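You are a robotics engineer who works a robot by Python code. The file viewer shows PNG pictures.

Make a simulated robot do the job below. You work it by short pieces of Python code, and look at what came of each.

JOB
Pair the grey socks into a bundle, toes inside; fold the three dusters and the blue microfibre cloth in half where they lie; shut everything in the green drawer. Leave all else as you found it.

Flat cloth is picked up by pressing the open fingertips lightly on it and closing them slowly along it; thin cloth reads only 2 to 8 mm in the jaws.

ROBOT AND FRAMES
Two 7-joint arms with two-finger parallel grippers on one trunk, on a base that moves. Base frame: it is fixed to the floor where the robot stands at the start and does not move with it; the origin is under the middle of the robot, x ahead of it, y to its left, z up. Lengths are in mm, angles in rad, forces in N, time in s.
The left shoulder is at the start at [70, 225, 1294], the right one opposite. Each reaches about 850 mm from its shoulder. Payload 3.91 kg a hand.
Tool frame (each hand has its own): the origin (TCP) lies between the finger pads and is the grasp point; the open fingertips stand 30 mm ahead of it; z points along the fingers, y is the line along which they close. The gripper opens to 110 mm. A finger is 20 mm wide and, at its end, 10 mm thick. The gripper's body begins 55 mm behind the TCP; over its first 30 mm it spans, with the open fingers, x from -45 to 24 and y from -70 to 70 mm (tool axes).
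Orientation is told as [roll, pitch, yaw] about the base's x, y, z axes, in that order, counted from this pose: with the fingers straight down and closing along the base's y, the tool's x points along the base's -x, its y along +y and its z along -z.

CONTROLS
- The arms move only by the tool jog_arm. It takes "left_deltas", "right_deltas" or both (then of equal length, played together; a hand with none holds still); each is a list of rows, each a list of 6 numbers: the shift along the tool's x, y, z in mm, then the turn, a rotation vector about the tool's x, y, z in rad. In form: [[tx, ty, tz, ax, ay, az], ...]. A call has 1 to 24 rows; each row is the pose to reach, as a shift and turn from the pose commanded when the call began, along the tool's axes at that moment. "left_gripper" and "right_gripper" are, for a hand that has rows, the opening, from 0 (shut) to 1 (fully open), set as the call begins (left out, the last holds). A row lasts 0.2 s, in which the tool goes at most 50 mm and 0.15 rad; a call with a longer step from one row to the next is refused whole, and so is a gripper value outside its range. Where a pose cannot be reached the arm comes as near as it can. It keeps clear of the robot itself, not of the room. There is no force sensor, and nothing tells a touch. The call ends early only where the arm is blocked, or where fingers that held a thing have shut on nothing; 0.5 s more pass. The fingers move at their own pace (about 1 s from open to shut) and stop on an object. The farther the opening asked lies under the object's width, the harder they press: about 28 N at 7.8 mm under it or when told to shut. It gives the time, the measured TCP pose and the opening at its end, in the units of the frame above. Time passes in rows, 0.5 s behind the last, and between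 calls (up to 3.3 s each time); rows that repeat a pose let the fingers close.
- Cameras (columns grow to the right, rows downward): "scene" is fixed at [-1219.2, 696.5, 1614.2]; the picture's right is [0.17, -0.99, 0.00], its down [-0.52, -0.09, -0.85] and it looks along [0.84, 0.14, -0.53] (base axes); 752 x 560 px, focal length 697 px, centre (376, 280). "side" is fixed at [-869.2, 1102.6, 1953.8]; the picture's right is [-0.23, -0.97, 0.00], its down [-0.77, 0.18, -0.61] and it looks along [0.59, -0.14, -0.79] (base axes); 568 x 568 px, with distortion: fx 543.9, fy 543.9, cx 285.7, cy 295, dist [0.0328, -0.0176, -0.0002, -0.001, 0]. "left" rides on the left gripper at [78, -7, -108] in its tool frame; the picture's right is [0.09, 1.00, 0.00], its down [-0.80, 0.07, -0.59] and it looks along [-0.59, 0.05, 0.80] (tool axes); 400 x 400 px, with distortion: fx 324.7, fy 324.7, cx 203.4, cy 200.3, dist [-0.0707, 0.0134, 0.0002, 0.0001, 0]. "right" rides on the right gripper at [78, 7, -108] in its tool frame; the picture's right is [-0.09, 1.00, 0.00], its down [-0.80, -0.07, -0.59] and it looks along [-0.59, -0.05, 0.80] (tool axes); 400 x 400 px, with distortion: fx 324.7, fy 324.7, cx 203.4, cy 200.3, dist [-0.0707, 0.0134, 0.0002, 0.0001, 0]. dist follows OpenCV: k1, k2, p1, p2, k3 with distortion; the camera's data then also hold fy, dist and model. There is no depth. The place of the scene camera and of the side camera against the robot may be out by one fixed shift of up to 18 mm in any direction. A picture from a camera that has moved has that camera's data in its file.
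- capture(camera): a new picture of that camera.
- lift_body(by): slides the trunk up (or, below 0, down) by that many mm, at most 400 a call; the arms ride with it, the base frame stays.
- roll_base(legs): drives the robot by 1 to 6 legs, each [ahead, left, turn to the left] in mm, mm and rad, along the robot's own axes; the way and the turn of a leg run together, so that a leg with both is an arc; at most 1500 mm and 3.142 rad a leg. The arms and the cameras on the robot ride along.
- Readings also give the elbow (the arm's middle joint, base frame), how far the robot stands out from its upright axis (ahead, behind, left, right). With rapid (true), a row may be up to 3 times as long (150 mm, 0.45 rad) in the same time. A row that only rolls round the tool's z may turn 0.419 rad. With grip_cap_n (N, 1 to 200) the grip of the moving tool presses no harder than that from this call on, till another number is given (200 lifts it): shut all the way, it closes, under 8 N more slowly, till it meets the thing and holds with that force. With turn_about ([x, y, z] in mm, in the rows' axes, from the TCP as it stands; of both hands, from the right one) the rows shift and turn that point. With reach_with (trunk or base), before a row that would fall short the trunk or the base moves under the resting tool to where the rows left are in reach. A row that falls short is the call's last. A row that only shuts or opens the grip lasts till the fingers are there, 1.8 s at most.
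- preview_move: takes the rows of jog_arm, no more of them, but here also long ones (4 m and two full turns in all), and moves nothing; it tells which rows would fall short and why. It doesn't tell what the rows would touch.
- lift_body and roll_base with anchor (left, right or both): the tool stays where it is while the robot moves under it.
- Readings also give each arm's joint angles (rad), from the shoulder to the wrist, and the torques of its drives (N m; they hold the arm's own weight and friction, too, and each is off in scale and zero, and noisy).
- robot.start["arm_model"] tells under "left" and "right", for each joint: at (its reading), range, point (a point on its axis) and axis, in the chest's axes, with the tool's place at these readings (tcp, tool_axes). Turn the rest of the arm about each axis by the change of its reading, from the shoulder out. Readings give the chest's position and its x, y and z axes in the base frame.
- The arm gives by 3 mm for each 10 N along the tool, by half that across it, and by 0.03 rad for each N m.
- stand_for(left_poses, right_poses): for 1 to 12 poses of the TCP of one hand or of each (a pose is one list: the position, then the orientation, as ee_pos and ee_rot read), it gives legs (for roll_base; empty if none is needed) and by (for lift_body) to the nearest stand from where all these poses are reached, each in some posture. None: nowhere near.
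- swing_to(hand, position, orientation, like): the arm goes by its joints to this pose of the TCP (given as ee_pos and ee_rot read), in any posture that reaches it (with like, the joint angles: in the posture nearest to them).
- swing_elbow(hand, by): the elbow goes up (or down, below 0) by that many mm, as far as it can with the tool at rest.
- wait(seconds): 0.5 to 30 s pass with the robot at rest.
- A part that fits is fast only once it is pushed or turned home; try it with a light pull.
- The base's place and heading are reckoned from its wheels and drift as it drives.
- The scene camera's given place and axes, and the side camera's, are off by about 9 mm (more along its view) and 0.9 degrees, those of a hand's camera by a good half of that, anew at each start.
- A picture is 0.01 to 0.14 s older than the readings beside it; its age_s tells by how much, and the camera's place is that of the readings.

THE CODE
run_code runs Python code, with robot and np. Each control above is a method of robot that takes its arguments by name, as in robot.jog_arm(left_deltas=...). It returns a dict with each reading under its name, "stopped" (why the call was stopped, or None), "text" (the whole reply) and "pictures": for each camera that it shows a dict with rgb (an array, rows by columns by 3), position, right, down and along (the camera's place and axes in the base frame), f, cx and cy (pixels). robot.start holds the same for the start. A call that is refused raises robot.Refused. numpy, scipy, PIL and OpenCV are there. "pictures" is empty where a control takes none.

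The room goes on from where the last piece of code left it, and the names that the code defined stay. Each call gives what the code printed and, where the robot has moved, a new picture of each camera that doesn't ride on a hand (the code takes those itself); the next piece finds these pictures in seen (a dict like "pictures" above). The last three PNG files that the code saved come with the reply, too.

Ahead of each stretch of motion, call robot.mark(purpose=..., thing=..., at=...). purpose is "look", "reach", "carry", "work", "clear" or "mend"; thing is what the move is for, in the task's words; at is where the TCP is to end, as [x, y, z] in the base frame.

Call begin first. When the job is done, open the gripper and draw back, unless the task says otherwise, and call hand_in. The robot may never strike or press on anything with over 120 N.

Request:
begin()

```text
The code runs in /workdir/runs/start0.
time: 0.0
left_ee_pos: [211.6, 310.0, 704.0]
left_ee_rot: [-0.002, 0.002, 0.002]
left_finger_gap: 110.0
left_joint angles: [-0.661, 0.014, 0.328, 1.829, -0.527, -1.147, 0.236]
left_joint torques: [-1.29, 2.03, 1.28, 8.13, -0.02, -0.01, 0.07]
left_elbow: [-99.0, 235.0, 1046.0]
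right_ee_pos: [303.3, 53.1, 767.3]
right_ee_rot: [-0.002, 0.0, 0.0]
right_finger_gap: 110.0
right_joint angles: [0.166, 0.012, -0.803, 1.421, -1.234, -1.438, 2.026]
right_joint torques: [6.9, -5.87, 1.36, 7.49, -0.05, 0.08, 0.01]
right_elbow: [133.0, -214.0, 1000.0]
trunk travel left (down, up): [-789.0, 151.0]
robot x, y, heading: [-2.0, -1.1, 0.0]
stands out: [390.0, 260.0, 380.0, 290.0]
chest position: [2.0, 1.4, 1293.8]
chest axes: [[1.0, 0.0, -0.0015], [0.0, 1.0, -0.0011], [0.0015, 0.0011, 1.0]]
at 0 s; pictures: scene, side
```

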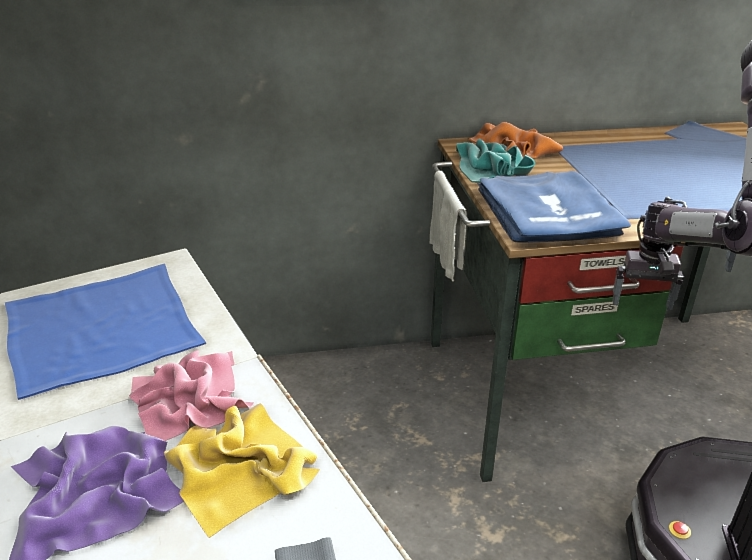

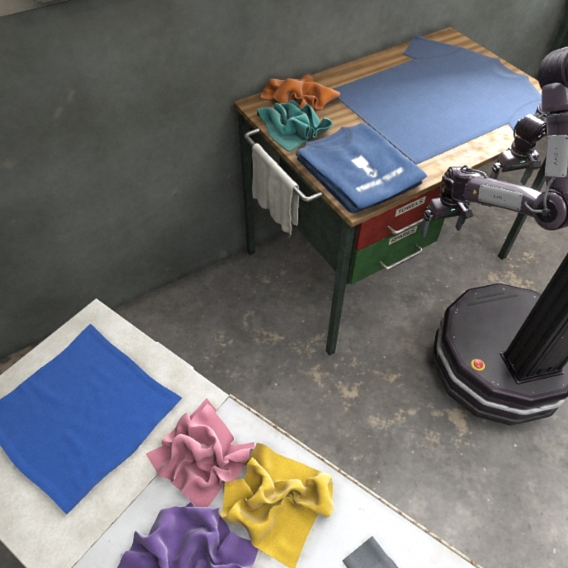

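```python
import numpy as np, cv2, json
from PIL import Image
s=robot.start
for k,v in s.items():
    if k=='pictures':
        for c,p in v.items():
            print(c,{a:(b if a!='rgb' else b.shape) for a,b in p.items()})
    elif k!='text': print(k,v)
print([m for m in dir(robot) if not m.startswith('_')])
for c,p in s['pictures'].items():
    Image.fromarray(p['rgb']).resize((p['rgb'].shape[1]*2,p['rgb'].shape[0]*2),Image.LANCZOS).save(f'{c}0.png')
```

```text
stopped None
time 0.0
left_ee_pos [211.6, 310.0, 704.0]
left_ee_rot [-0.002, 0.002, 0.002]
left_finger_gap 110.0
left_joint angles [-0.661, 0.014, 0.328, 1.829, -0.527, -1.147, 0.236]
left_joint torques [-1.29, 2.03, 1.28, 8.13, -0.02, -0.01, 0.07]
left_elbow [-99.0, 235.0, 1046.0]
right_ee_pos [303.3, 53.1, 767.3]
right_ee_rot [-0.002, 0.0, 0.0]
right_finger_gap 110.0
right_joint angles [0.166, 0.012, -0.803, 1.421, -1.234, -1.438, 2.026]
right_joint torques [6.9, -5.87, 1.36, 7.49, -0.05, 0.08, 0.01]
right_elbow [133.0, -214.0, 1000.0]
trunk travel left (down, up) [-789.0, 151.0]
robot x, y, heading [-2.0, -1.1, 0.0]
stands out [390.0, 260.0, 380.0, 290.0]
chest position [2.0, 1.4, 1293.8]
chest axes [[1.0, 0.0, -0.0015], [0.0, 1.0, -0.0011], [0.0015, 0.0011, 1.0]]
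scene {'position': array([-1219.2,   696.5,  1614.2]), 'right': array([ 0.1666, -0.986 ,  0.    ]), 'down': array([-0.5232, -0.0884, -0.8476]), 'along': array([ 0.8358,  0.1412, -0.5306]), 'f': 697.1, 'cx': 376.0, 'cy': 280.0, 'age_s': 0.114, 'rgb': (560, 752, 3)}
right {'position': array([225.9,  60.2, 874.4]), 'right': array([ 0.0881,  0.9961, -0.0012]), 'down': array([ 0.8008, -0.0701,  0.5948]), 'along': array([ 0.5924, -0.0533, -0.8038]), 'f': 324.7, 'cx': 203.4, 'cy': 200.3, 'fy': 324.7, 'dist': array([-0.0707,  0.0134,  0.0002,  0.0001,  0.    ]), 'model': 'radial', 'age_s': 0.099, 'rgb': (400, 400, 3)}
left {'position': array([133.4, 302.9, 812.4]), 'right': array([-8.98e-02,  9.96e-01, -5.00e-04]), 'down': array([0.8022, 0.0726, 0.5927]), 'along': array([ 0.5903,  0.0528, -0.8055]), 'f': 324.7, 'cx': 203.4, 'cy': 200.3, 'fy': 324.7, 'dist': array([-0.0707,  0.0134,  0.0002,  0.0001,  0.    ]), 'model': 'radial', 'age_s': 0.114, 'rgb': (400, 400, 3)}
side {'position': array([-869.2, 1102.6, 1953.8]), 'right': array([-0.23  , -0.9732,  0.    ]), 'down': array([-0.7726,  0.1826, -0.608 ]), 'along': array([ 0.5917, -0.1399, -0.7939]), 'f': 543.9, 'cx': 285.7, 'cy': 295.0, 'fy': 543.9, 'dist': array([ 0.0328, -0.0176, -0.0002, -0.001 ,  0.    ]), 'model': 'radial', 'age_s': 0.101, 'rgb': (568, 568, 3)}
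arm_model {'left': {'at': [-0.66131, 0.01326, 0.32777, 1.8298, -0.52761, -1.14616, 0.23527], 'range': [[-1.15192, 2.96706], [-0.40143, 2.56563], [-2.56563, 2.56563], [0.03491, 2.51327], [-1.46608, 1.46608], [-2.00713, 2.00713], [-3.00197, 3.00197]], 'point': [[68.0, 153.6, 0.5], [68.0, 223.6, 0.5], [12.9, 224.9, -70.6], [-100.8, 234.3, -248.0], [142.7, 324.0, -367.4], [209.2, 308.3, -398.3], [209.3, 308.3, -453.3]], 'axis': [[0.0, -1.0, -0.0011], [0.7902, 0.0007, -0.6129], [0.6129, -0.0142, 0.7901], [0.2466, -0.9465, -0.2083], [0.4001, -0.0963, 0.9114], [-0.2314, -0.9729, -0.0012], [-0.0008, -0.0011, 1.0]], 'slides': [False, False, False, False, False, False, False], 'tcp': [209.4, 308.5, -588.3], 'tool_axes': [[-1.0, -0.0018, -0.0008], [-0.0018, 1.0, 0.0011], [0.0008, 0.0011, -1.0]]}, 'right': {'at': [0.16511, 0.01257, -0.80372, 1.42122, -1.23342, -1.43763, 2.02668], 'range': [[-1.15192, 2.96706], [-0.40143, 2.56563], [-2.56563, 2.56563], [0.03491, 2.51327], [-1.46608, 1.46608], [-2.00713, 2.00713], [-3.00197, 3.00197]], 'point': [[68.0, -156.4, 0.1], [68.0, -226.4, 0.0], [82.9, -227.4, -88.7], [131.5, -215.4, -293.6], [333.0, -15.5, -325.2], [300.4, 51.3, -335.2], [300.5, 51.3, -390.2]], 'axis': [[0.0, -1.0, -0.0011], [-0.9862, 0.0002, -0.1658], [0.1658, -0.0115, -0.9861], [0.7085, -0.6941, 0.1272], [0.0617, -0.1186, -0.991], [0.8979, 0.4403, 0.0032], [0.0032, 0.0007, -1.0]], 'slides': [False, False, False, False, False, False, False], 'tcp': [301.0, 51.4, -525.2], 'tool_axes': [[-1.0, 0.0, -0.0032], [0.0, 1.0, 0.0007], [0.0032, 0.0007, -1.0]]}}
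['Refused', 'start']
at 0 s; pictures: right0.png, left0.png, side0.png
```

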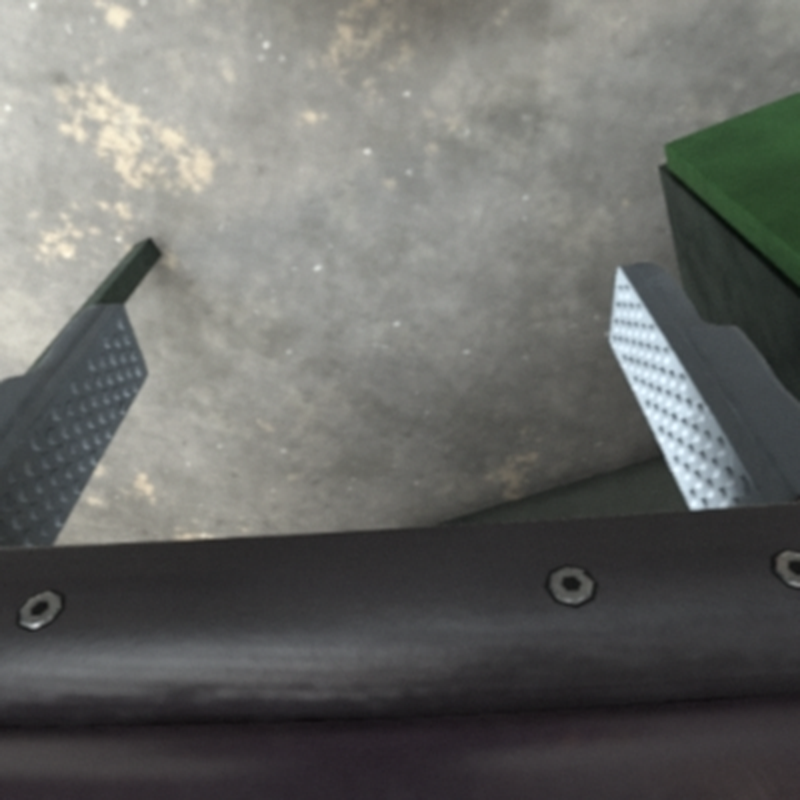

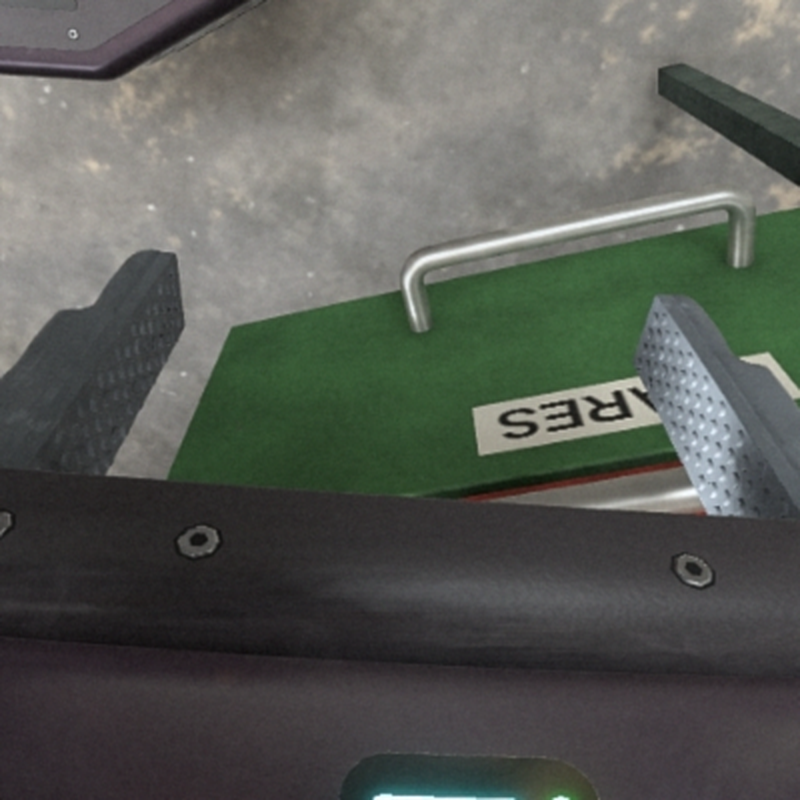

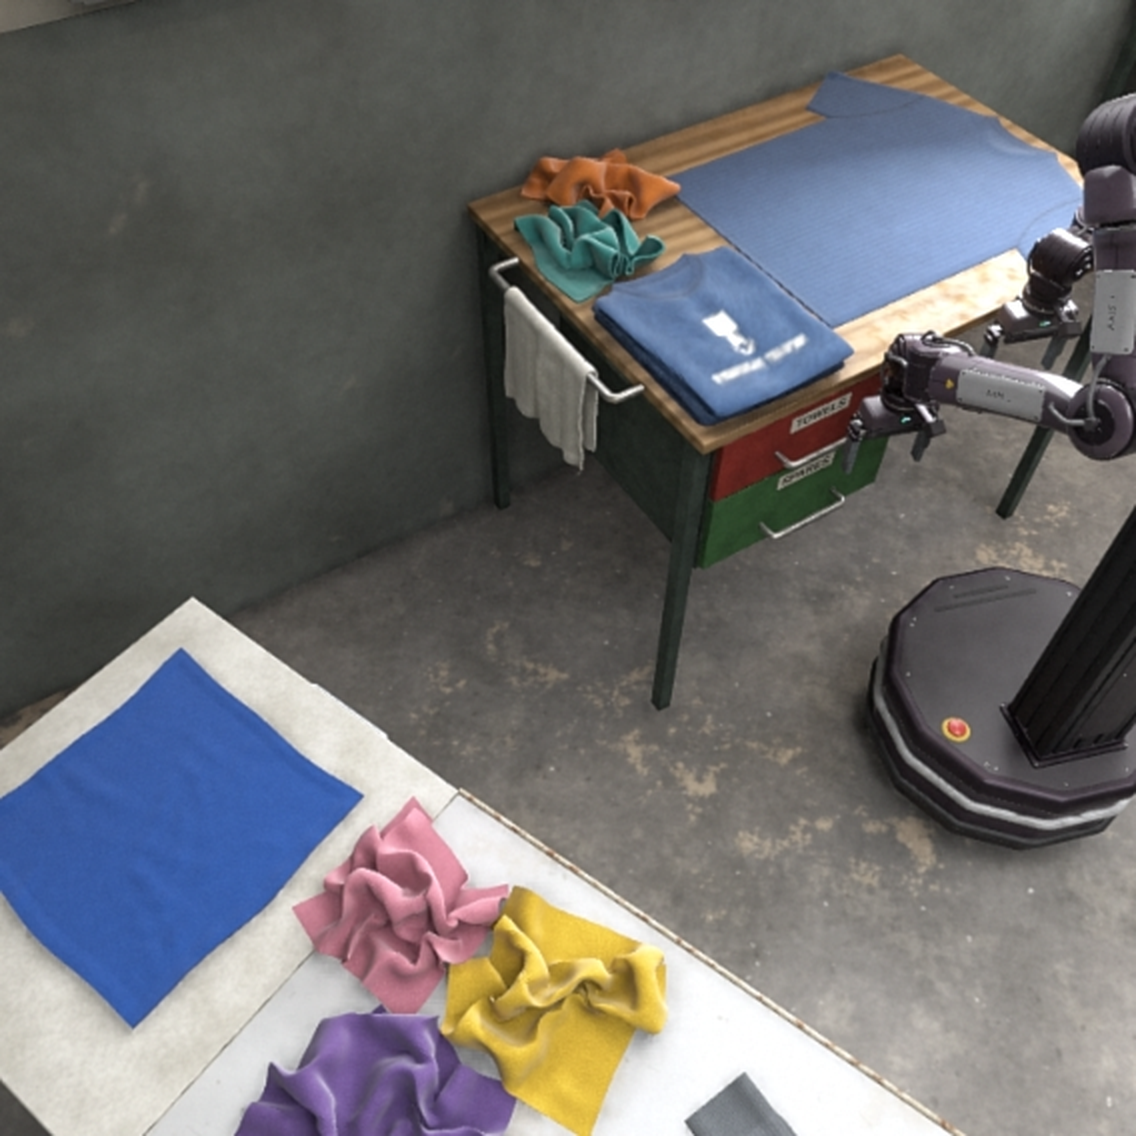

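```python
def K_of(p):
    return np.array([[p['f'],0,p['cx']],[0,p.get('fy',p['f']),p['cy']],[0,0,1.]])
def D_of(p):
    return np.array(p['dist'],float) if 'dist' in p else np.zeros(5)
def Rc(p):
    return np.array([p['right'],p['down'],p['along']],float)
def ray(p,uv):
    xy=cv2.undistortPointsIter(np.array([[uv]],float),K_of(p),D_of(p),None,None,(3,50,1e-9))[0,0] if hasattr(cv2,'undistortPointsIter') else cv2.undistortPoints(np.array([[uv]],float),K_of(p),D_of(p))[0,0]
    d=Rc(p).T@np.array([xy[0],xy[1],1.]); return np.array(p['position'],float),d/np.linalg.norm(d)
def onz(p,uv,z):
    o,d=ray(p,uv); return o+d*(z-o[2])/d[2]
def proj(p,X):
    X=np.atleast_2d(np.array(X,float)); c=(X-p['position'])@Rc(p).T
    x=c[:,0]/c[:,2]; y=c[:,1]/c[:,2]; k=D_of(p); r2=x*x+y*y
    f=1+k[0]*r2+k[1]*r2*r2+k[4]*r2**3
    xd=x*f+2*k[2]*x*y+k[3]*(r2+2*x*x); yd=y*f+k[2]*(r2+2*y*y)+2*k[3]*x*y
    K=K_of(p); uv=np.stack([K[0,0]*xd+K[0,2],K[1,1]*yd+K[1,2]],1)
    uv[(c[:,2]<=0)|(r2>2.0)]=-1e4
    return uv
def tri(*obs):
    A=np.zeros((3,3));b=np.zeros(3);R=[]
    for p,uv in obs:
        o,d=ray(p,uv);M=np.eye(3)-np.outer(d,d);A+=M;b+=M@o;R.append((o,M))
    X=np.linalg.solve(A,b); return X.round(1),[round(float(np.linalg.norm(M@(X-o))),1) for o,M in R]
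def crop(p,box,sc,name,grid=20):
    x0,y0,x1,y1=box
    im=cv2.resize(p['rgb'][y0:y1,x0:x1],None,fx=sc,fy=sc,interpolation=cv2.INTER_CUBIC).copy()
    if grid:
        for u in range((x0//grid+1)*grid,x1,grid):
            U=int((u-x0+.5)*sc); cv2.line(im,(U,0),(U,8),(255,255,0),1); cv2.putText(im,str(u),(U-12,20),0,.38,(255,255,0),1)
        for v in range((y0//grid+1)*grid,y1,grid):
            V=int((v-y0+.5)*sc); cv2.line(im,(0,V),(8,V),(255,255,0),1); cv2.putText(im,str(v),(10,V+4),0,.38,(255,255,0),1)
    Image.fromarray(im).save(name)
P0=robot.start['pictures']; sc=P0['scene']; sd=P0['side']
pairs={'wt corner':((186.5,249),(96,298.5)),'blue c1':((164.5,264.5),(91,324)),'blue c2':((206,343),(181,398)),'blue c3':((18,398),(67,514)),
'wt2 corner':((260,355),(230,395)),'desk FL':((511,250),(353,218)),'desk BL':((438,140),(234,102)),'leg':((487,481),(331,354)),
'sock':((330,538),(372,536.5)),'yellow':((209,537),(294,568)),'green BL':((512,360),(352,283)),'green BR':((657,345),(438,241)),'hL':((561,343),(381,262)),'hR':((619,337),(418,246))}
for k,(a,b) in pairs.items(): print(k,tri((sc,a),(sd,b)))
crop(sc,(0,230,440,560),3,'a.png')
crop(sc,(420,110,752,400),4,'b.png')
```

```text
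wt corner (array([  98.3, 1379.3,  808.2]), [13.0, 13.0])
blue c1 (array([  10.3, 1392. ,  817.2]), [11.9, 11.9])
blue c2 (array([-247. , 1195.3,  816. ]), [12.3, 12.3])
blue c3 (array([-453.1, 1443.9,  825.5]), [10.8, 10.8])
wt2 corner (array([-265.7, 1084.1,  816.2]), [12.5, 12.5])
desk FL (array([232. , 628.4, 802.5]), [9.0, 9.0])
desk BL (array([909.8, 866.5, 802. ]), [14.1, 14.1])
leg (array([263.1, 624.9, -16.7]), [18.5, 18.5])
sock (array([-634.2,  866.9,  821. ]), [10.3, 10.3])
yellow (array([-652.4, 1029.9,  812.7]), [8.4, 8.4])
green BL (array([241.8, 593.7, 471. ]), [10.6, 10.6])
green BR (array([357.8, 219.2, 476.7]), [15.8, 15.8])
hL (array([283.3, 474.9, 508.1]), [13.8, 13.8])
hR (array([309.6, 329.4, 526.3]), [13.6, 13.6])
at 0 s; pictures: a.png, b.png
```

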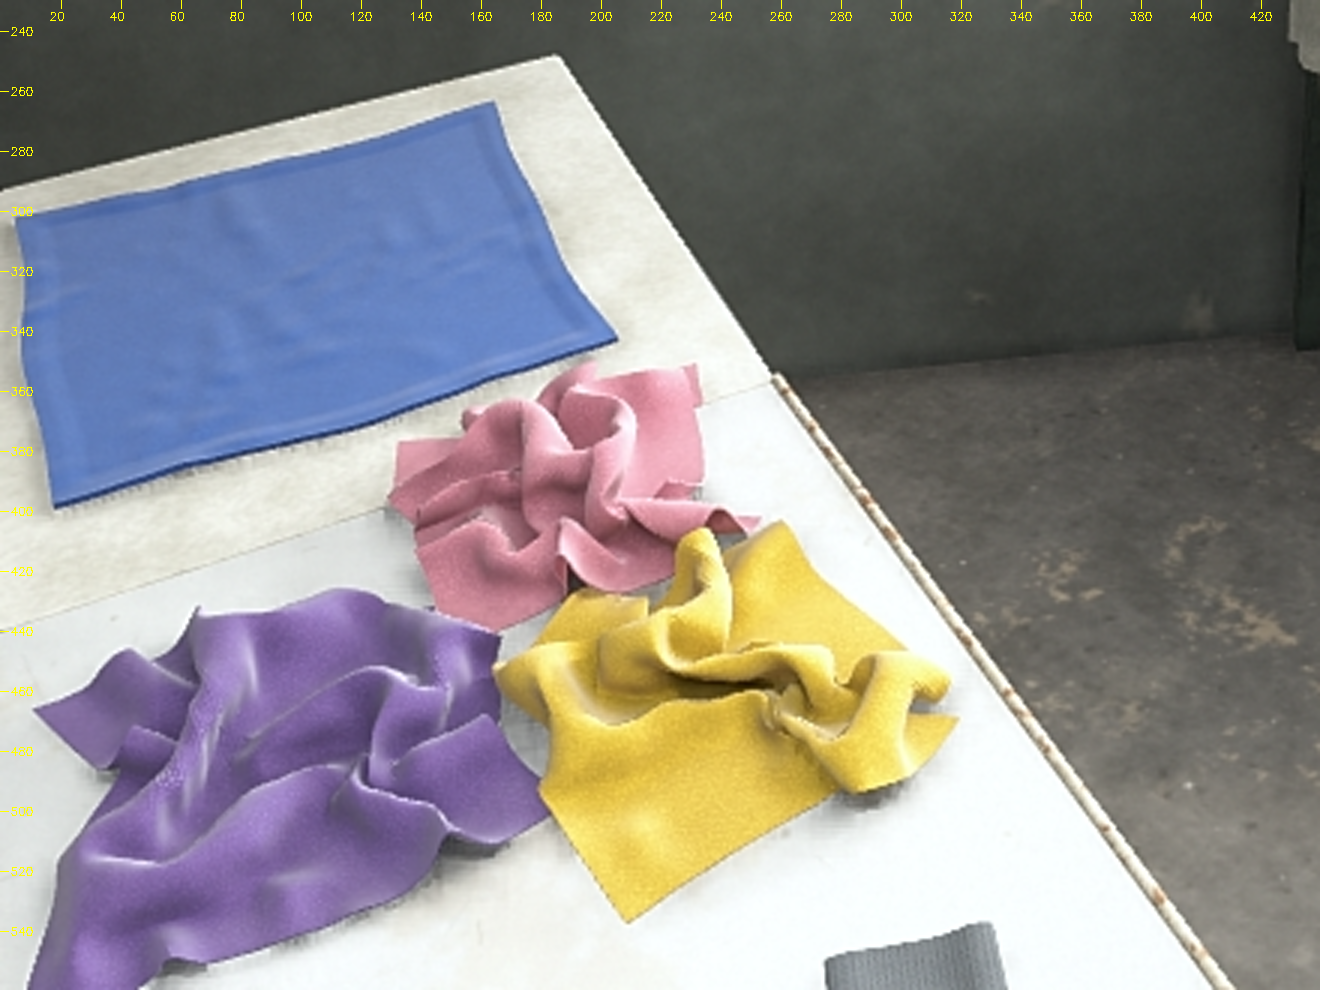

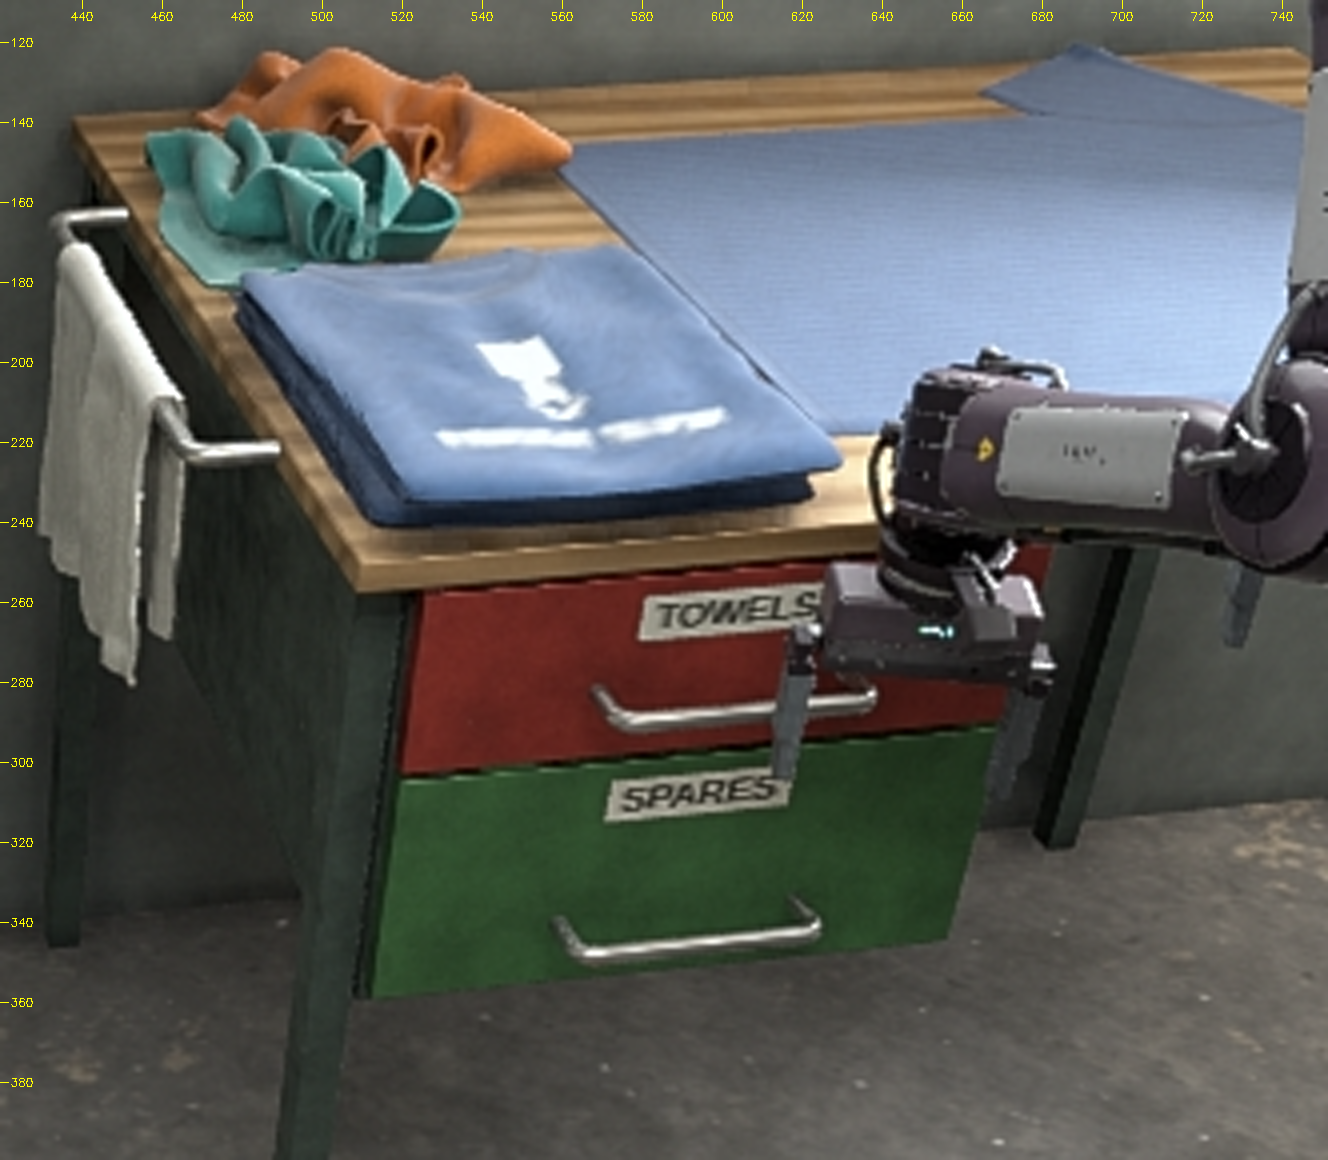

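```python
from scipy.spatial.transform import Rotation as Ro, Slerp
from scipy.optimize import least_squares
R0=np.diag([-1.,1,-1])
def e2R(e): return Ro.from_euler('xyz',e).as_matrix()@R0
def R2e(R): return Ro.from_matrix(R@R0.T).as_euler('xyz')
def Rz(a): return Ro.from_rotvec([0,0,a]).as_matrix()
def Ry(a): return Ro.from_rotvec([0,a,0]).as_matrix()
def Rx(a): return Ro.from_rotvec([a,0,0]).as_matrix()
def rv(R): return Ro.from_matrix(R).as_rotvec()
def rod(a,t):
    K=np.array([[0,-a[2],a[1]],[a[2],0,-a[0]],[-a[1],a[0],0]]); return np.eye(3)+np.sin(t)*K+(1-np.cos(t))*K@K
AM={h:{k:np.array(v,float) for k,v in robot.start['arm_model'][h].items()} for h in('left','right')}
for h in AM:
    AM[h]['axis']/=np.linalg.norm(AM[h]['axis'],axis=1)[:,None]
    AM[h]['Rt']=Ro.from_matrix(AM[h]['tool_axes'].T).as_matrix()
def fk(h,q,full=False):
    m=AM[h];R=np.eye(3);t=np.zeros(3);pts=[];ax=[]
    for i in range(7):
        pts.append(R@m['point'][i]+t);ax.append(R@m['axis'][i])
        Ri=rod(m['axis'][i],q[i]-m['at'][i]); t=R@(m['point'][i]-Ri@m['point'][i])+t; R=R@Ri
    p=R@m['tcp']+t;Rt=R@m['Rt']
    return (p,Rt,np.array(pts),np.array(ax)) if full else (p,Rt)
def ik(h,p,R,q0,it=60,mid=0.0):
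    m=AM[h];lo=m['range'][:,0]+.03;hi=m['range'][:,1]-.03;q=np.clip(np.array(q0,float),lo,hi)
    for k in range(it):
        pp,RR,pts,ax=fk(h,q,True)
        e=np.r_[p-pp,250*rv(R@RR.T)]
        if np.linalg.norm(e)<.3 and (mid==0 or k>25): break
        J=np.vstack([np.cross(ax,pp-pts).T,250*ax.T])
        n=np.linalg.norm(e); e2=e*min(1,80/max(n,1e-9))
        free=np.ones(7,bool)
        for _ in range(3):
            Jf=J*free; Ji=Jf.T@np.linalg.inv(Jf@Jf.T+30*np.eye(6)); dq=Ji@e2
            if mid and k<25:
                u=(2*q-lo-hi)/(hi-lo); g=-mid*u**5
                dq+=(np.eye(7)-Ji@Jf)@(g*free)
            bad=((q+dq>hi)&(q>=hi-1e-6))|((q+dq<lo)&(q<=lo+1e-6))
            if not (bad&free).any(): break
            free&=~bad
        q=np.clip(q+dq*free,lo,hi)
    pp,RR=fk(h,q); return q,np.linalg.norm(p-pp),np.linalg.norm(rv(R@RR.T))
for h in AM:
    p,R,pts,ax=fk(h,np.zeros(7),True);print(h,p.round(0),'\n',R.round(2),'\n',pts.round(0),'\n',ax.round(2))
ST=dict(robot.start); CMD={}
def sync(h=None):
    for k in ([h] if h else ['left','right']): CMD[k]=(np.array(ST[k+'_ee_pos'],float),e2R(ST[k+'_ee_rot']))
sync()
LOG=[]
def upd(r,show=True):
    global ST
    ST=r; LOG.append({k:v for k,v in r.items() if k not in('pictures','text')})
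    if show: state()
    return r
def state():
    r=ST
    print('t',r['time'],'stopped',r['stopped'],'base',r['robot x, y, heading'],'chestz',r['chest position'][2])
    for h in('left','right'):
        print(' ',h,r[h+'_ee_pos'],r[h+'_ee_rot'],'gap',r[h+'_finger_gap'],'q',r[h+'_joint angles'],'err',(np.array(r[h+'_ee_pos'])-CMD[h][0]).round(1))
def rows_of(h,poses):
    p0,Rr=CMD[h]; return [[float(x) for x in np.r_[Rr.T@(np.array(p)-p0),rv(Rr.T@R)]] for p,R in poses]
def line(a,b,n,ease=True):
    sl=Slerp([0,1],Ro.from_matrix([a[1],b[1]]));out=[]
    for i in range(1,n+1):
        u=i/n
        if ease: u=0.5*u+0.5*(u*u*(3-2*u))
        out.append((np.array(a[0])*(1-u)+np.array(b[0])*u,sl(u).as_matrix()))
    return out
# look/travel pose, in the robot's own frame
for h,y,yaw in(('left',260,0.35),('right',-200,0.0)):
    for z in (1100,1200):
      for tilt in (0.3,0.5):
        R=Rz(yaw)@Ry(-tilt)@R0; p=np.array([330,y,z-1294.])
        q,e1,e2=ik(h,p,R,AM[h]['at'],mid=.2); print(h,z,tilt,q.round(2),round(e1,1),round(e2,3),fk(h,q,True)[2][3].round(0))
```

```text
left [  69.  225. -849.] 
 [[-1. -0.  0.]
 [-0.  1.  0.]
 [-0.  0. -1.]] 
 [[  68.  154.    0.]
 [  68.  224.    1.]
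 [  68.  224.  -89.]
 [  89.  224. -299.]
 [  69.  224. -584.]
 [  69.  224. -659.]
 [  69.  224. -714.]] 
 [[ 0. -1. -0.]
 [ 1.  0.  0.]
 [-0. -0.  1.]
 [-0. -1. -0.]
 [ 1. -0.  0.]
 [-0. -1. -0.]
 [-0. -0.  1.]]
right [  69. -225. -850.] 
 [[-1.  0.  0.]
 [ 0.  1.  0.]
 [-0.  0. -1.]] 
 [[  68. -156.    0.]
 [  68. -226.    0.]
 [  68. -226.  -90.]
 [  88. -226. -300.]
 [  69. -226. -585.]
 [  69. -226. -660.]
 [  69. -226. -715.]] 
 [[ 0. -1. -0.]
 [-1.  0. -0.]
 [ 0.  0. -1.]
 [-0. -1. -0.]
 [-1.  0. -0.]
 [-0. -1. -0.]
 [ 0.  0. -1.]]
left 1100 0.3 [-0.07 -0.37  0.36  2.48 -0.65 -1.98  0.44] 71.4 0.077 [  67.  122. -282.]
left 1100 0.5 [-0.02 -0.37  0.35  2.48 -0.89 -1.98  0.66] 70.5 0.04 [  81.  121. -282.]
left 1200 0.3 [ 0.12 -0.37  0.39  2.48 -0.62 -1.98  0.37] 127.2 0.257 [ 122.  122. -277.]
left 1200 0.5 [ 0.2  -0.37  0.4   2.48 -0.75 -1.98  0.46] 120.5 0.14 [ 141.  122. -273.]
right 1100 0.3 [-0.15 -0.37  0.13  2.48 -0.63 -1.98  0.29] 72.4 0.071 [  45. -120. -280.]
right 1100 0.5 [-0.1  -0.37  0.11  2.48 -0.77 -1.98  0.44] 72.0 0.059 [  60. -119. -281.]
right 1200 0.3 [ 0.03 -0.37  0.12  2.48 -0.54 -1.98  0.22] 127.6 0.252 [  97. -119. -279.]
right 1200 0.5 [-0.07 -0.1   0.06  2.48 -0.26 -1.98  0.18] 145.9 0.083 [  67. -196. -299.]
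at 0 s; pictures: none, as the robot has not moved
```

```python
rng=np.random.default_rng(0)
def margin(h,q):
    m=AM[h]['range']; return float(np.min(np.minimum(q-m[:,0],m[:,1]-q)))
def ikm(h,p,R,n=6,seeds=()):
    best=None;m=AM[h]['range']
    sg=1 if h=='left' else -1
    S=list(seeds)+[np.array([0.2,0.3,0,1.4,0,-1.5,0]),AM[h]['at']]+[rng.uniform(m[:,0],m[:,1])*np.array([.5,.5,.4,1,.5,1,.5]) for _ in range(n)]
    for q0 in S:
        q,e1,e2=ik(h,p,R,q0,mid=.2)
        sc_=(e1+250*e2 if e1+250*e2>1 else 0)-margin(h,q)
        if best is None or sc_<best[0]: best=(sc_,q,e1,e2)
        if sc_<-.15:break
    return best[1:]
for tilt in(0,0.35,0.7):
  print('tilt',tilt)
  for z in(-100,-200,-300,-400,-500,-600):
    s_=''
    for x in range(200,851,50):
        q,e1,e2=ikm('left',np.array([x,225,z]),Ry(-tilt)@R0,n=1)
        s_+=' %4.2f'%margin('left',q) if e1+250*e2<1 else '   - '
    print(z,s_)
```

```text
tilt 0
-100    -    -    -  0.20 0.16   -    -    -    -    -  0.03   -    -    - 
-200    -    -    -    -  0.07   -    -    -    -    -  0.13   -    -    - 
-300    -    -  0.08   -    -    -  0.15   -  0.04 0.15 0.33   -    -    - 
-400  0.03 0.10 0.20 0.15 0.13 0.13 0.16 0.21 0.28 0.40   -    -    -    - 
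-500  0.29 0.39 0.40 0.40 0.40 0.40 0.40 0.41 0.42 0.22   -    -    -    - 
-600  0.43 0.48 0.45 0.44 0.44 0.44 0.44 0.44   -    -    -    -    -    - 
tilt 0.35
-100    -    -    -    -    -  0.24 0.09   -    -    -  0.12 0.29   -    - 
-200    -    -    -    -    -    -  0.17   -  0.08 0.17 0.28 0.41   -    - 
-300    -    -    -  0.03 0.15 0.21 0.22 0.26 0.31 0.39 0.41 0.42   -    - 
-400    -    -  0.14 0.21 0.34 0.40 0.40 0.40 0.41 0.42 0.43 0.34   -    - 
-500  0.11 0.26 0.40 0.49 0.50 0.48 0.47 0.47 0.47 0.46 0.42   -    -    - 
-600  0.28 0.42 0.56 0.60 0.57 0.54 0.52 0.50 0.47   -    -    -    -    - 
tilt 0.7
-100    -    -    -    -    -    -    -  0.10 0.18 0.27 0.38 0.41 0.42 0.14
-200    -    -    -    -    -  0.08 0.23 0.38 0.40 0.40 0.41 0.43 0.44 0.08
-300    -    -    -    -  0.05 0.18 0.34 0.42 0.43 0.45 0.46 0.47 0.46   - 
-400  0.06   -  0.10 0.18 0.28 0.40 0.54 0.56 0.54 0.52 0.51 0.48 0.15   - 
-500    -  0.44 0.29 0.45 0.59 0.64 0.61 0.59 0.56 0.53 0.50   -    -    - 
-600  0.22 0.34 0.47 0.60 0.62 0.60 0.58 0.55 0.52 0.46   -    -    -    -
at 0 s; pictures: none, as the robot has not moved
```

```python
def base(): return np.array(ST['robot x, y, heading'],float)
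def W(p,R=None):
    b=base();Q=Rz(b[2]);pw=Q@np.array(p,float)+[b[0],b[1],0]
    return pw if R is None else (pw,Q@R)
robot.mark(purpose='reach',thing='grey socks',at=[-700,350,800])
a=np.radians(107)
r=robot.roll_base(legs=[[400*np.cos(a),400*np.sin(a),2.25]]); upd(r,False); sync(); state()
print(r['text'])
```

```text
t 5.5 stopped None base [-313.6, 54.9, 2.219] chestz 1293.8
  left [-689.1, 34.5, 704.0] [-0.003, 0.003, 2.222] gap 110.0 q [-0.66, 0.012, 0.33, 1.829, -0.531, -1.148, 0.236] err [0. 0. 0.]
  right [-539.9, 262.8, 767.1] [-0.003, 0.0, 2.22] gap 110.0 q [0.164, 0.012, -0.801, 1.419, -1.236, -1.438, 2.026] err [0. 0. 0.]
time: 5.5
left_ee_pos: [-689.1, 34.5, 704.0]
left_ee_rot: [-0.003, 0.003, 2.222]
left_finger_gap: 110.0
left_joint angles: [-0.66, 0.012, 0.33, 1.829, -0.531, -1.148, 0.236]
left_joint torques: [-1.31, 2.02, 1.23, 7.95, -0.08, 0.01, 0.04]
left_elbow: [-441.0, -167.0, 1045.0]
right_ee_pos: [-539.9, 262.8, 767.1]
right_ee_rot: [-0.003, 0.0, 2.22]
right_finger_gap: 110.0
right_joint angles: [0.164, 0.012, -0.801, 1.419, -1.236, -1.438, 2.026]
right_joint torques: [7.12, -5.87, 1.35, 7.26, -0.03, 0.07, 0.01]
right_elbow: [-224.0, 289.0, 1000.0]
trunk travel left (down, up): [-789.0, 151.0]
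robot x, y, heading: [-313.6, 54.9, 2.219]
stands out: [390.0, 260.0, 380.0, 290.0]
chest position: [-317.1, 53.5, 1293.8]
chest axes: [[-0.6045, 0.7966, -0.0014], [-0.7966, -0.6045, -0.0018], [-0.0023, 0.0, 1.0]]
cut short: leg 1
at 6 s; pictures: scene, side
```

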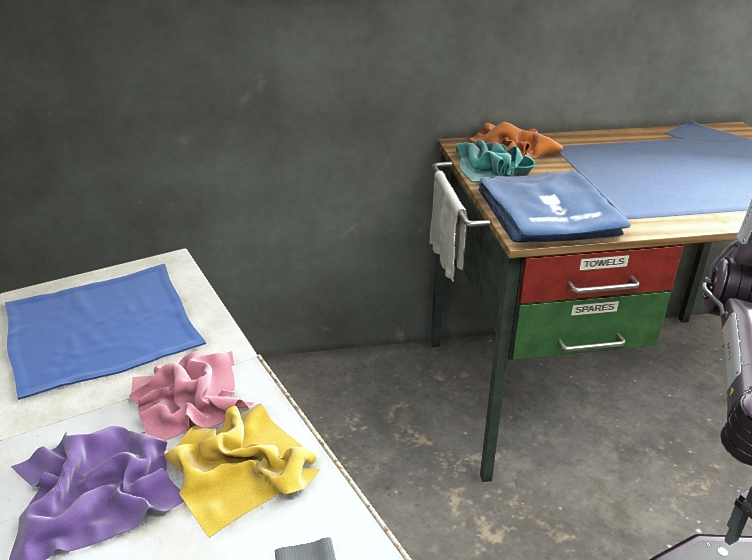

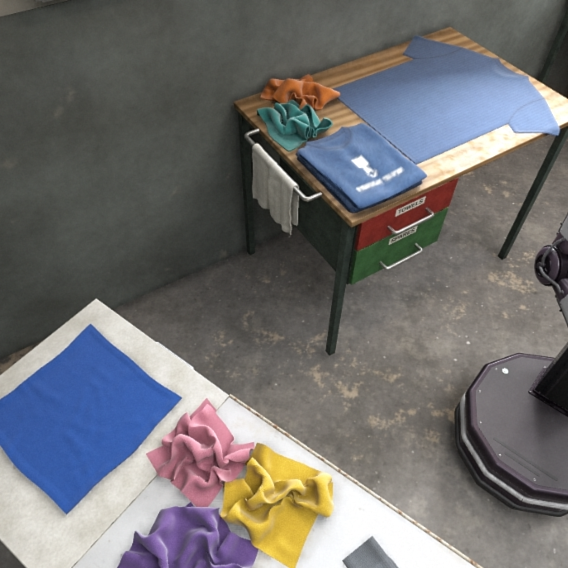

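```python
PICS=[]
def cap(c,name=None,sc=2):
    r=robot.capture(camera=c);p=r['pictures'][c];p=dict(p);p['cam']=c;p['base']=base().copy();PICS.append(p)
    if name: Image.fromarray(p['rgb']).resize((p['rgb'].shape[1]*sc,p['rgb'].shape[0]*sc),Image.LANCZOS).save(name)
    print('pic',len(PICS)-1,c,np.round(p['position'],1))
    return p
print({k:v for k,v in r.items() if k not in('pictures','text')}.keys())
pl=cap('left','l.png');pr=cap('right','r.png')
```

```text
dict_keys(['stopped', 'time', 'left_ee_pos', 'left_ee_rot', 'left_finger_gap', 'left_joint angles', 'left_joint torques', 'left_elbow', 'right_ee_pos', 'right_ee_rot', 'right_finger_gap', 'right_joint angles', 'right_joint torques', 'right_elbow', 'trunk travel left (down, up)', 'robot x, y, heading', 'stands out', 'chest position', 'chest axes', 'cut short'])
pic 0 left [-637.9  -23.2  812.5]
pic 1 right [-498.4  196.7  874.2]
at 6 s; pictures: l.png, r.png
```

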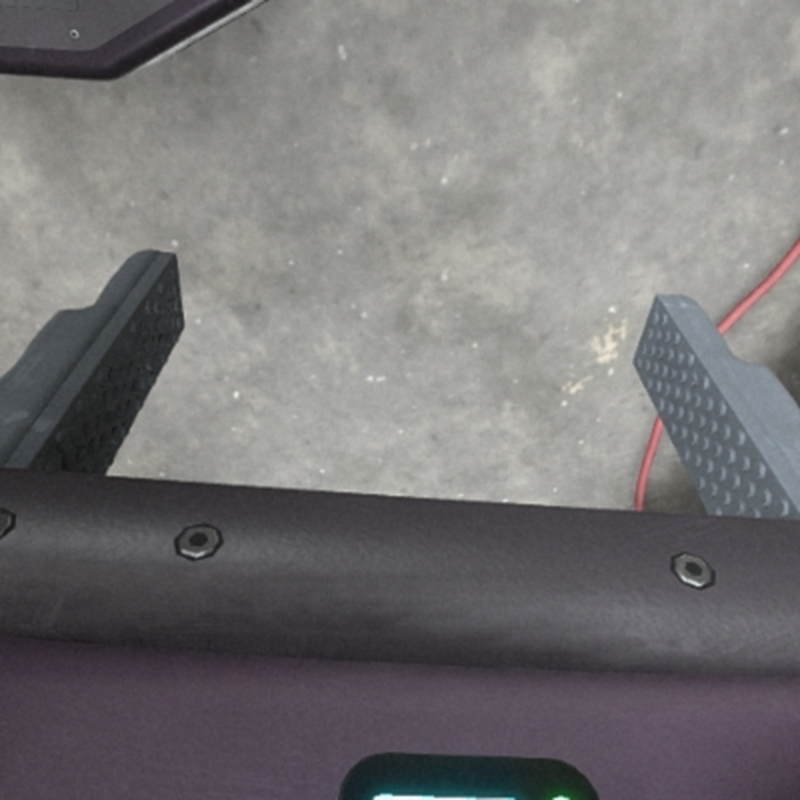

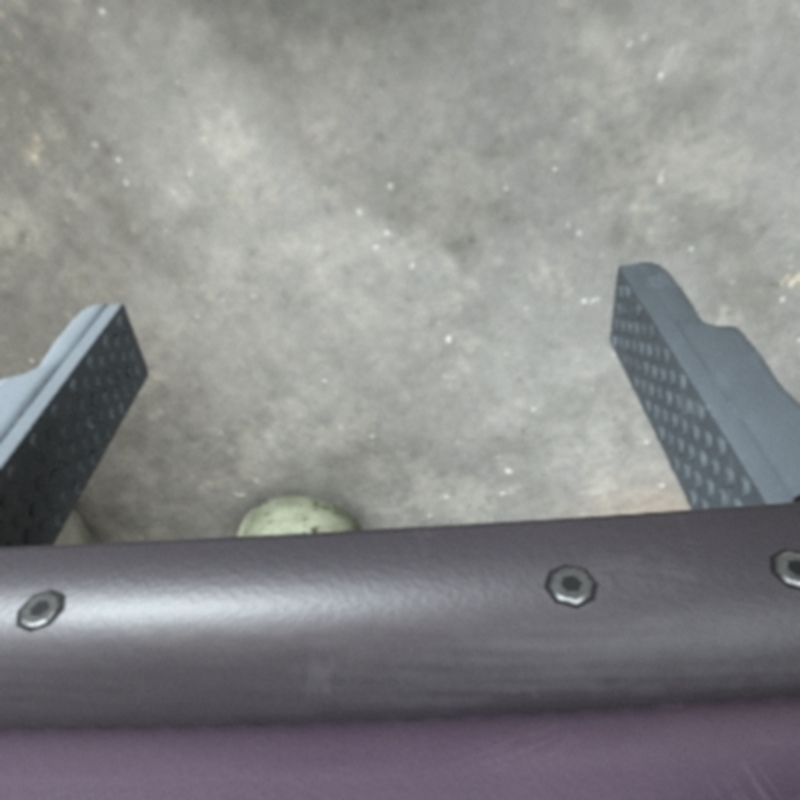

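```python
def nsteps(a,b,v=40,w=0.12,ease=True):
    f=1.25 if ease else 1
    return max(1,int(np.ceil(f*max(np.linalg.norm(np.array(a[0])-b[0])/v,np.linalg.norm(rv(a[1].T@b[1]))/w))))
def prev(L=None,Rr=None):
    kw={}
    if L: kw['left_deltas']=rows_of('left',L)
    if Rr: kw['right_deltas']=rows_of('right',Rr)
    r=robot.preview_move(**kw); print(r['text'][:900]); return r
def jog(L=None,Rr=None,gl=None,gr=None,show=True,**kw):
    if L: kw['left_deltas']=rows_of('left',L)
    if Rr: kw['right_deltas']=rows_of('right',Rr)
    if gl is not None: kw['left_gripper']=gl
    if gr is not None: kw['right_gripper']=gr
    r=robot.jog_arm(**kw)
    if L: CMD['left']=(np.array(L[-1][0],float),L[-1][1])
    if Rr: CMD['right']=(np.array(Rr[-1][0],float),Rr[-1][1])
    upd(r,show)
    ex={k:v for k,v in r.items() if k not in robot.start and k!='text'}
    if ex: print('EXTRA',ex)
    return r
TL=W([600,280,1100],Rz(.35)@Ry(-.3)@R0); TR=W([620,-180,1100],Rz(0)@Ry(-.3)@R0)
n=max(nsteps(CMD['left'],TL,45),nsteps(CMD['right'],TR,45));print(n)
L=line(CMD['left'],TL,n);Rr=line(CMD['right'],TR,n)
prev(L,Rr);
```

```text
16
every row is in reach
at 6 s; pictures: scene, side
```

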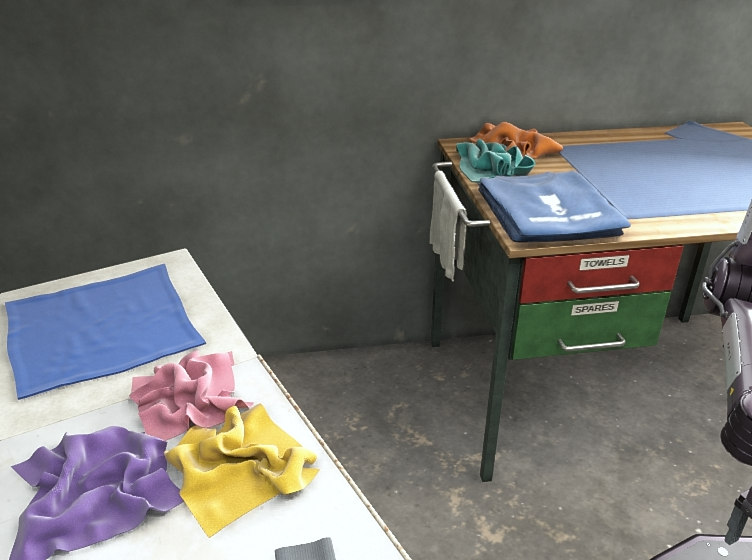

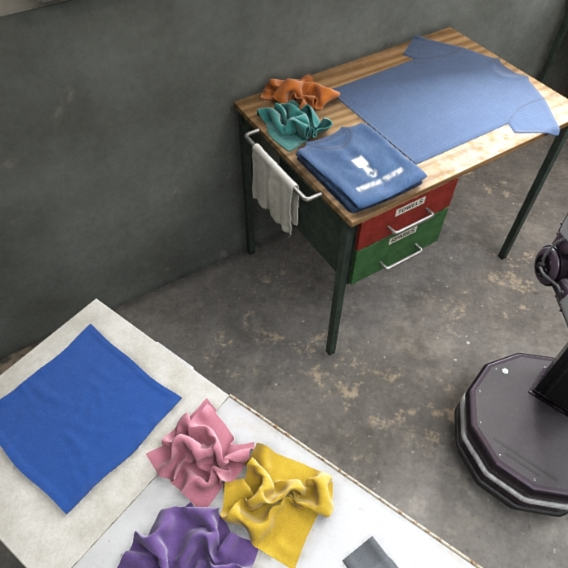

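```python
TL=W([600,280,1110],Rz(.35)@Ry(-.38)@R0); TR=W([620,-180,1110],Rz(0)@Ry(-.38)@R0)
n=17
robot.mark(purpose='look',thing='grey socks and dusters',at=[float(x) for x in TR[0]])
jog(line(CMD['left'],TL,n),line(CMD['right'],TR,n))
def cap(c,name=None,sc=2.5):
    r=robot.capture(camera=c);p=r['pictures'][c];p=dict(p);p['cam']=c;p['base']=base().copy();PICS.append(p)
    if c in('left','right'): p['tcp']=np.array(r[c+'_ee_pos']);p['Rt']=e2R(r[c+'_ee_rot'])
    if name:
        im=p['rgb'][::-1,::-1] if c in('left','right') else p['rgb']
        Image.fromarray(im).resize((int(im.shape[1]*sc),int(im.shape[0]*sc)),Image.LANCZOS).save(name)
    print('pic',len(PICS)-1,c,np.round(p['position'],1))
    return p
pl=cap('left','l.png');pr=cap('right','r.png')
```

```text
t 14.0 stopped None base [-313.5, 55.0, 2.217] chestz 1293.2
  left [-897.4, 364.1, 1111.8] [0.002, -0.384, 2.567] gap 110.0 q [1.88, 0.805, -1.791, 1.567, -1.4, -0.134, 2.665] err [ 1.7 -0.1  1.8]
  right [-542.5, 658.1, 1110.2] [-0.002, -0.381, 2.218] gap 110.0 q [1.829, 0.635, -1.737, 1.496, -1.323, -0.084, 2.429] err [1.9 0.3 0.2]
EXTRA {"left joints allow a turn about the tool's z of": [5.934, -0.349], "right joints allow a turn about the tool's z of": [0.524, -5.76]}
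Traceback (most recent call last):
  File "code8", line 14, in <module>
    pl=cap('left','l.png');pr=cap('right','r.png')
  File "code8", line 8, in cap
    if c in('left','right'): p['tcp']=np.array(r[c+'_ee_pos']);p['Rt']=e2R(r[c+'_ee_rot'])
                                               ~^^^^^^^^^^^^^
KeyError: 'left_ee_pos'
at 14 s; pictures: scene, side
```

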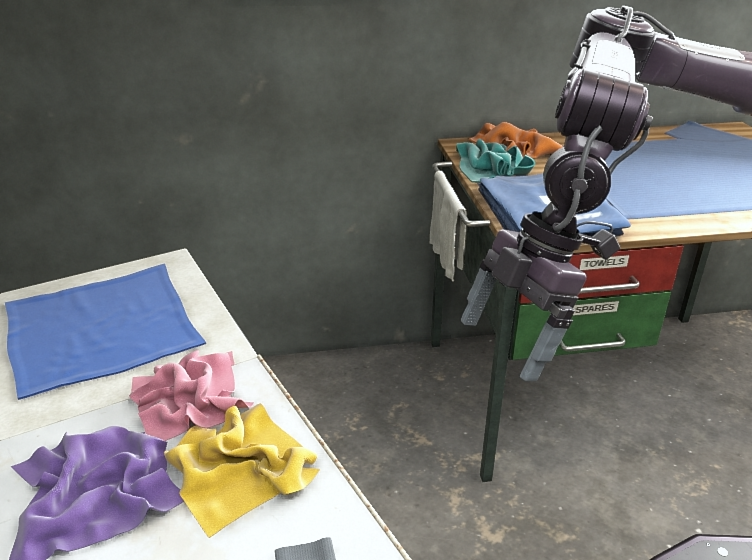

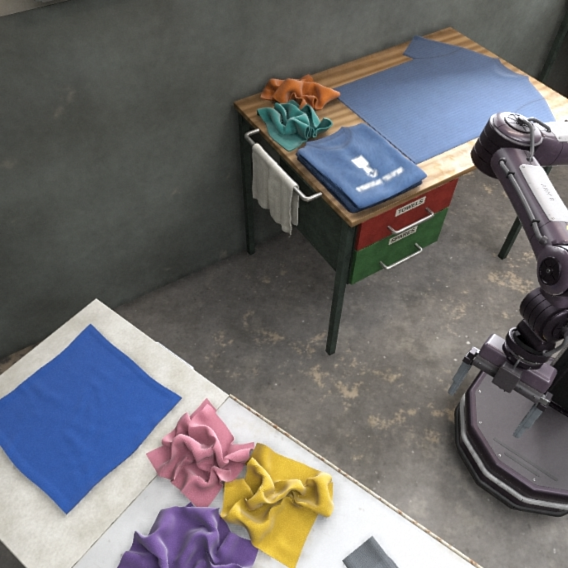

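```python
def cap(c,name=None,sc=2.5):
    r=robot.capture(camera=c);p=r['pictures'][c];p=dict(p);p['cam']=c;p['base']=base().copy();PICS.append(p)
    if c in('left','right'): p['tcp']=np.array(ST[c+'_ee_pos']);p['Rt']=e2R(ST[c+'_ee_rot'])
    if name:
        im=p['rgb'][::-1,::-1] if c in('left','right') else p['rgb']
        Image.fromarray(im).resize((int(im.shape[1]*sc),int(im.shape[0]*sc)),Image.LANCZOS).save(name)
    print('pic',len(PICS)-1,c,np.round(p['position'],1))
    return p
pl=cap('left','l.png');pr=cap('right','r.png')
S1=dict(seen['scene']);D1=dict(seen['side'])
```

```text
pic 3 left [-799.8  308.7 1182.9]
pic 4 right [-479.9  564.4 1180.5]
at 14 s; pictures: l.png, r.png
```

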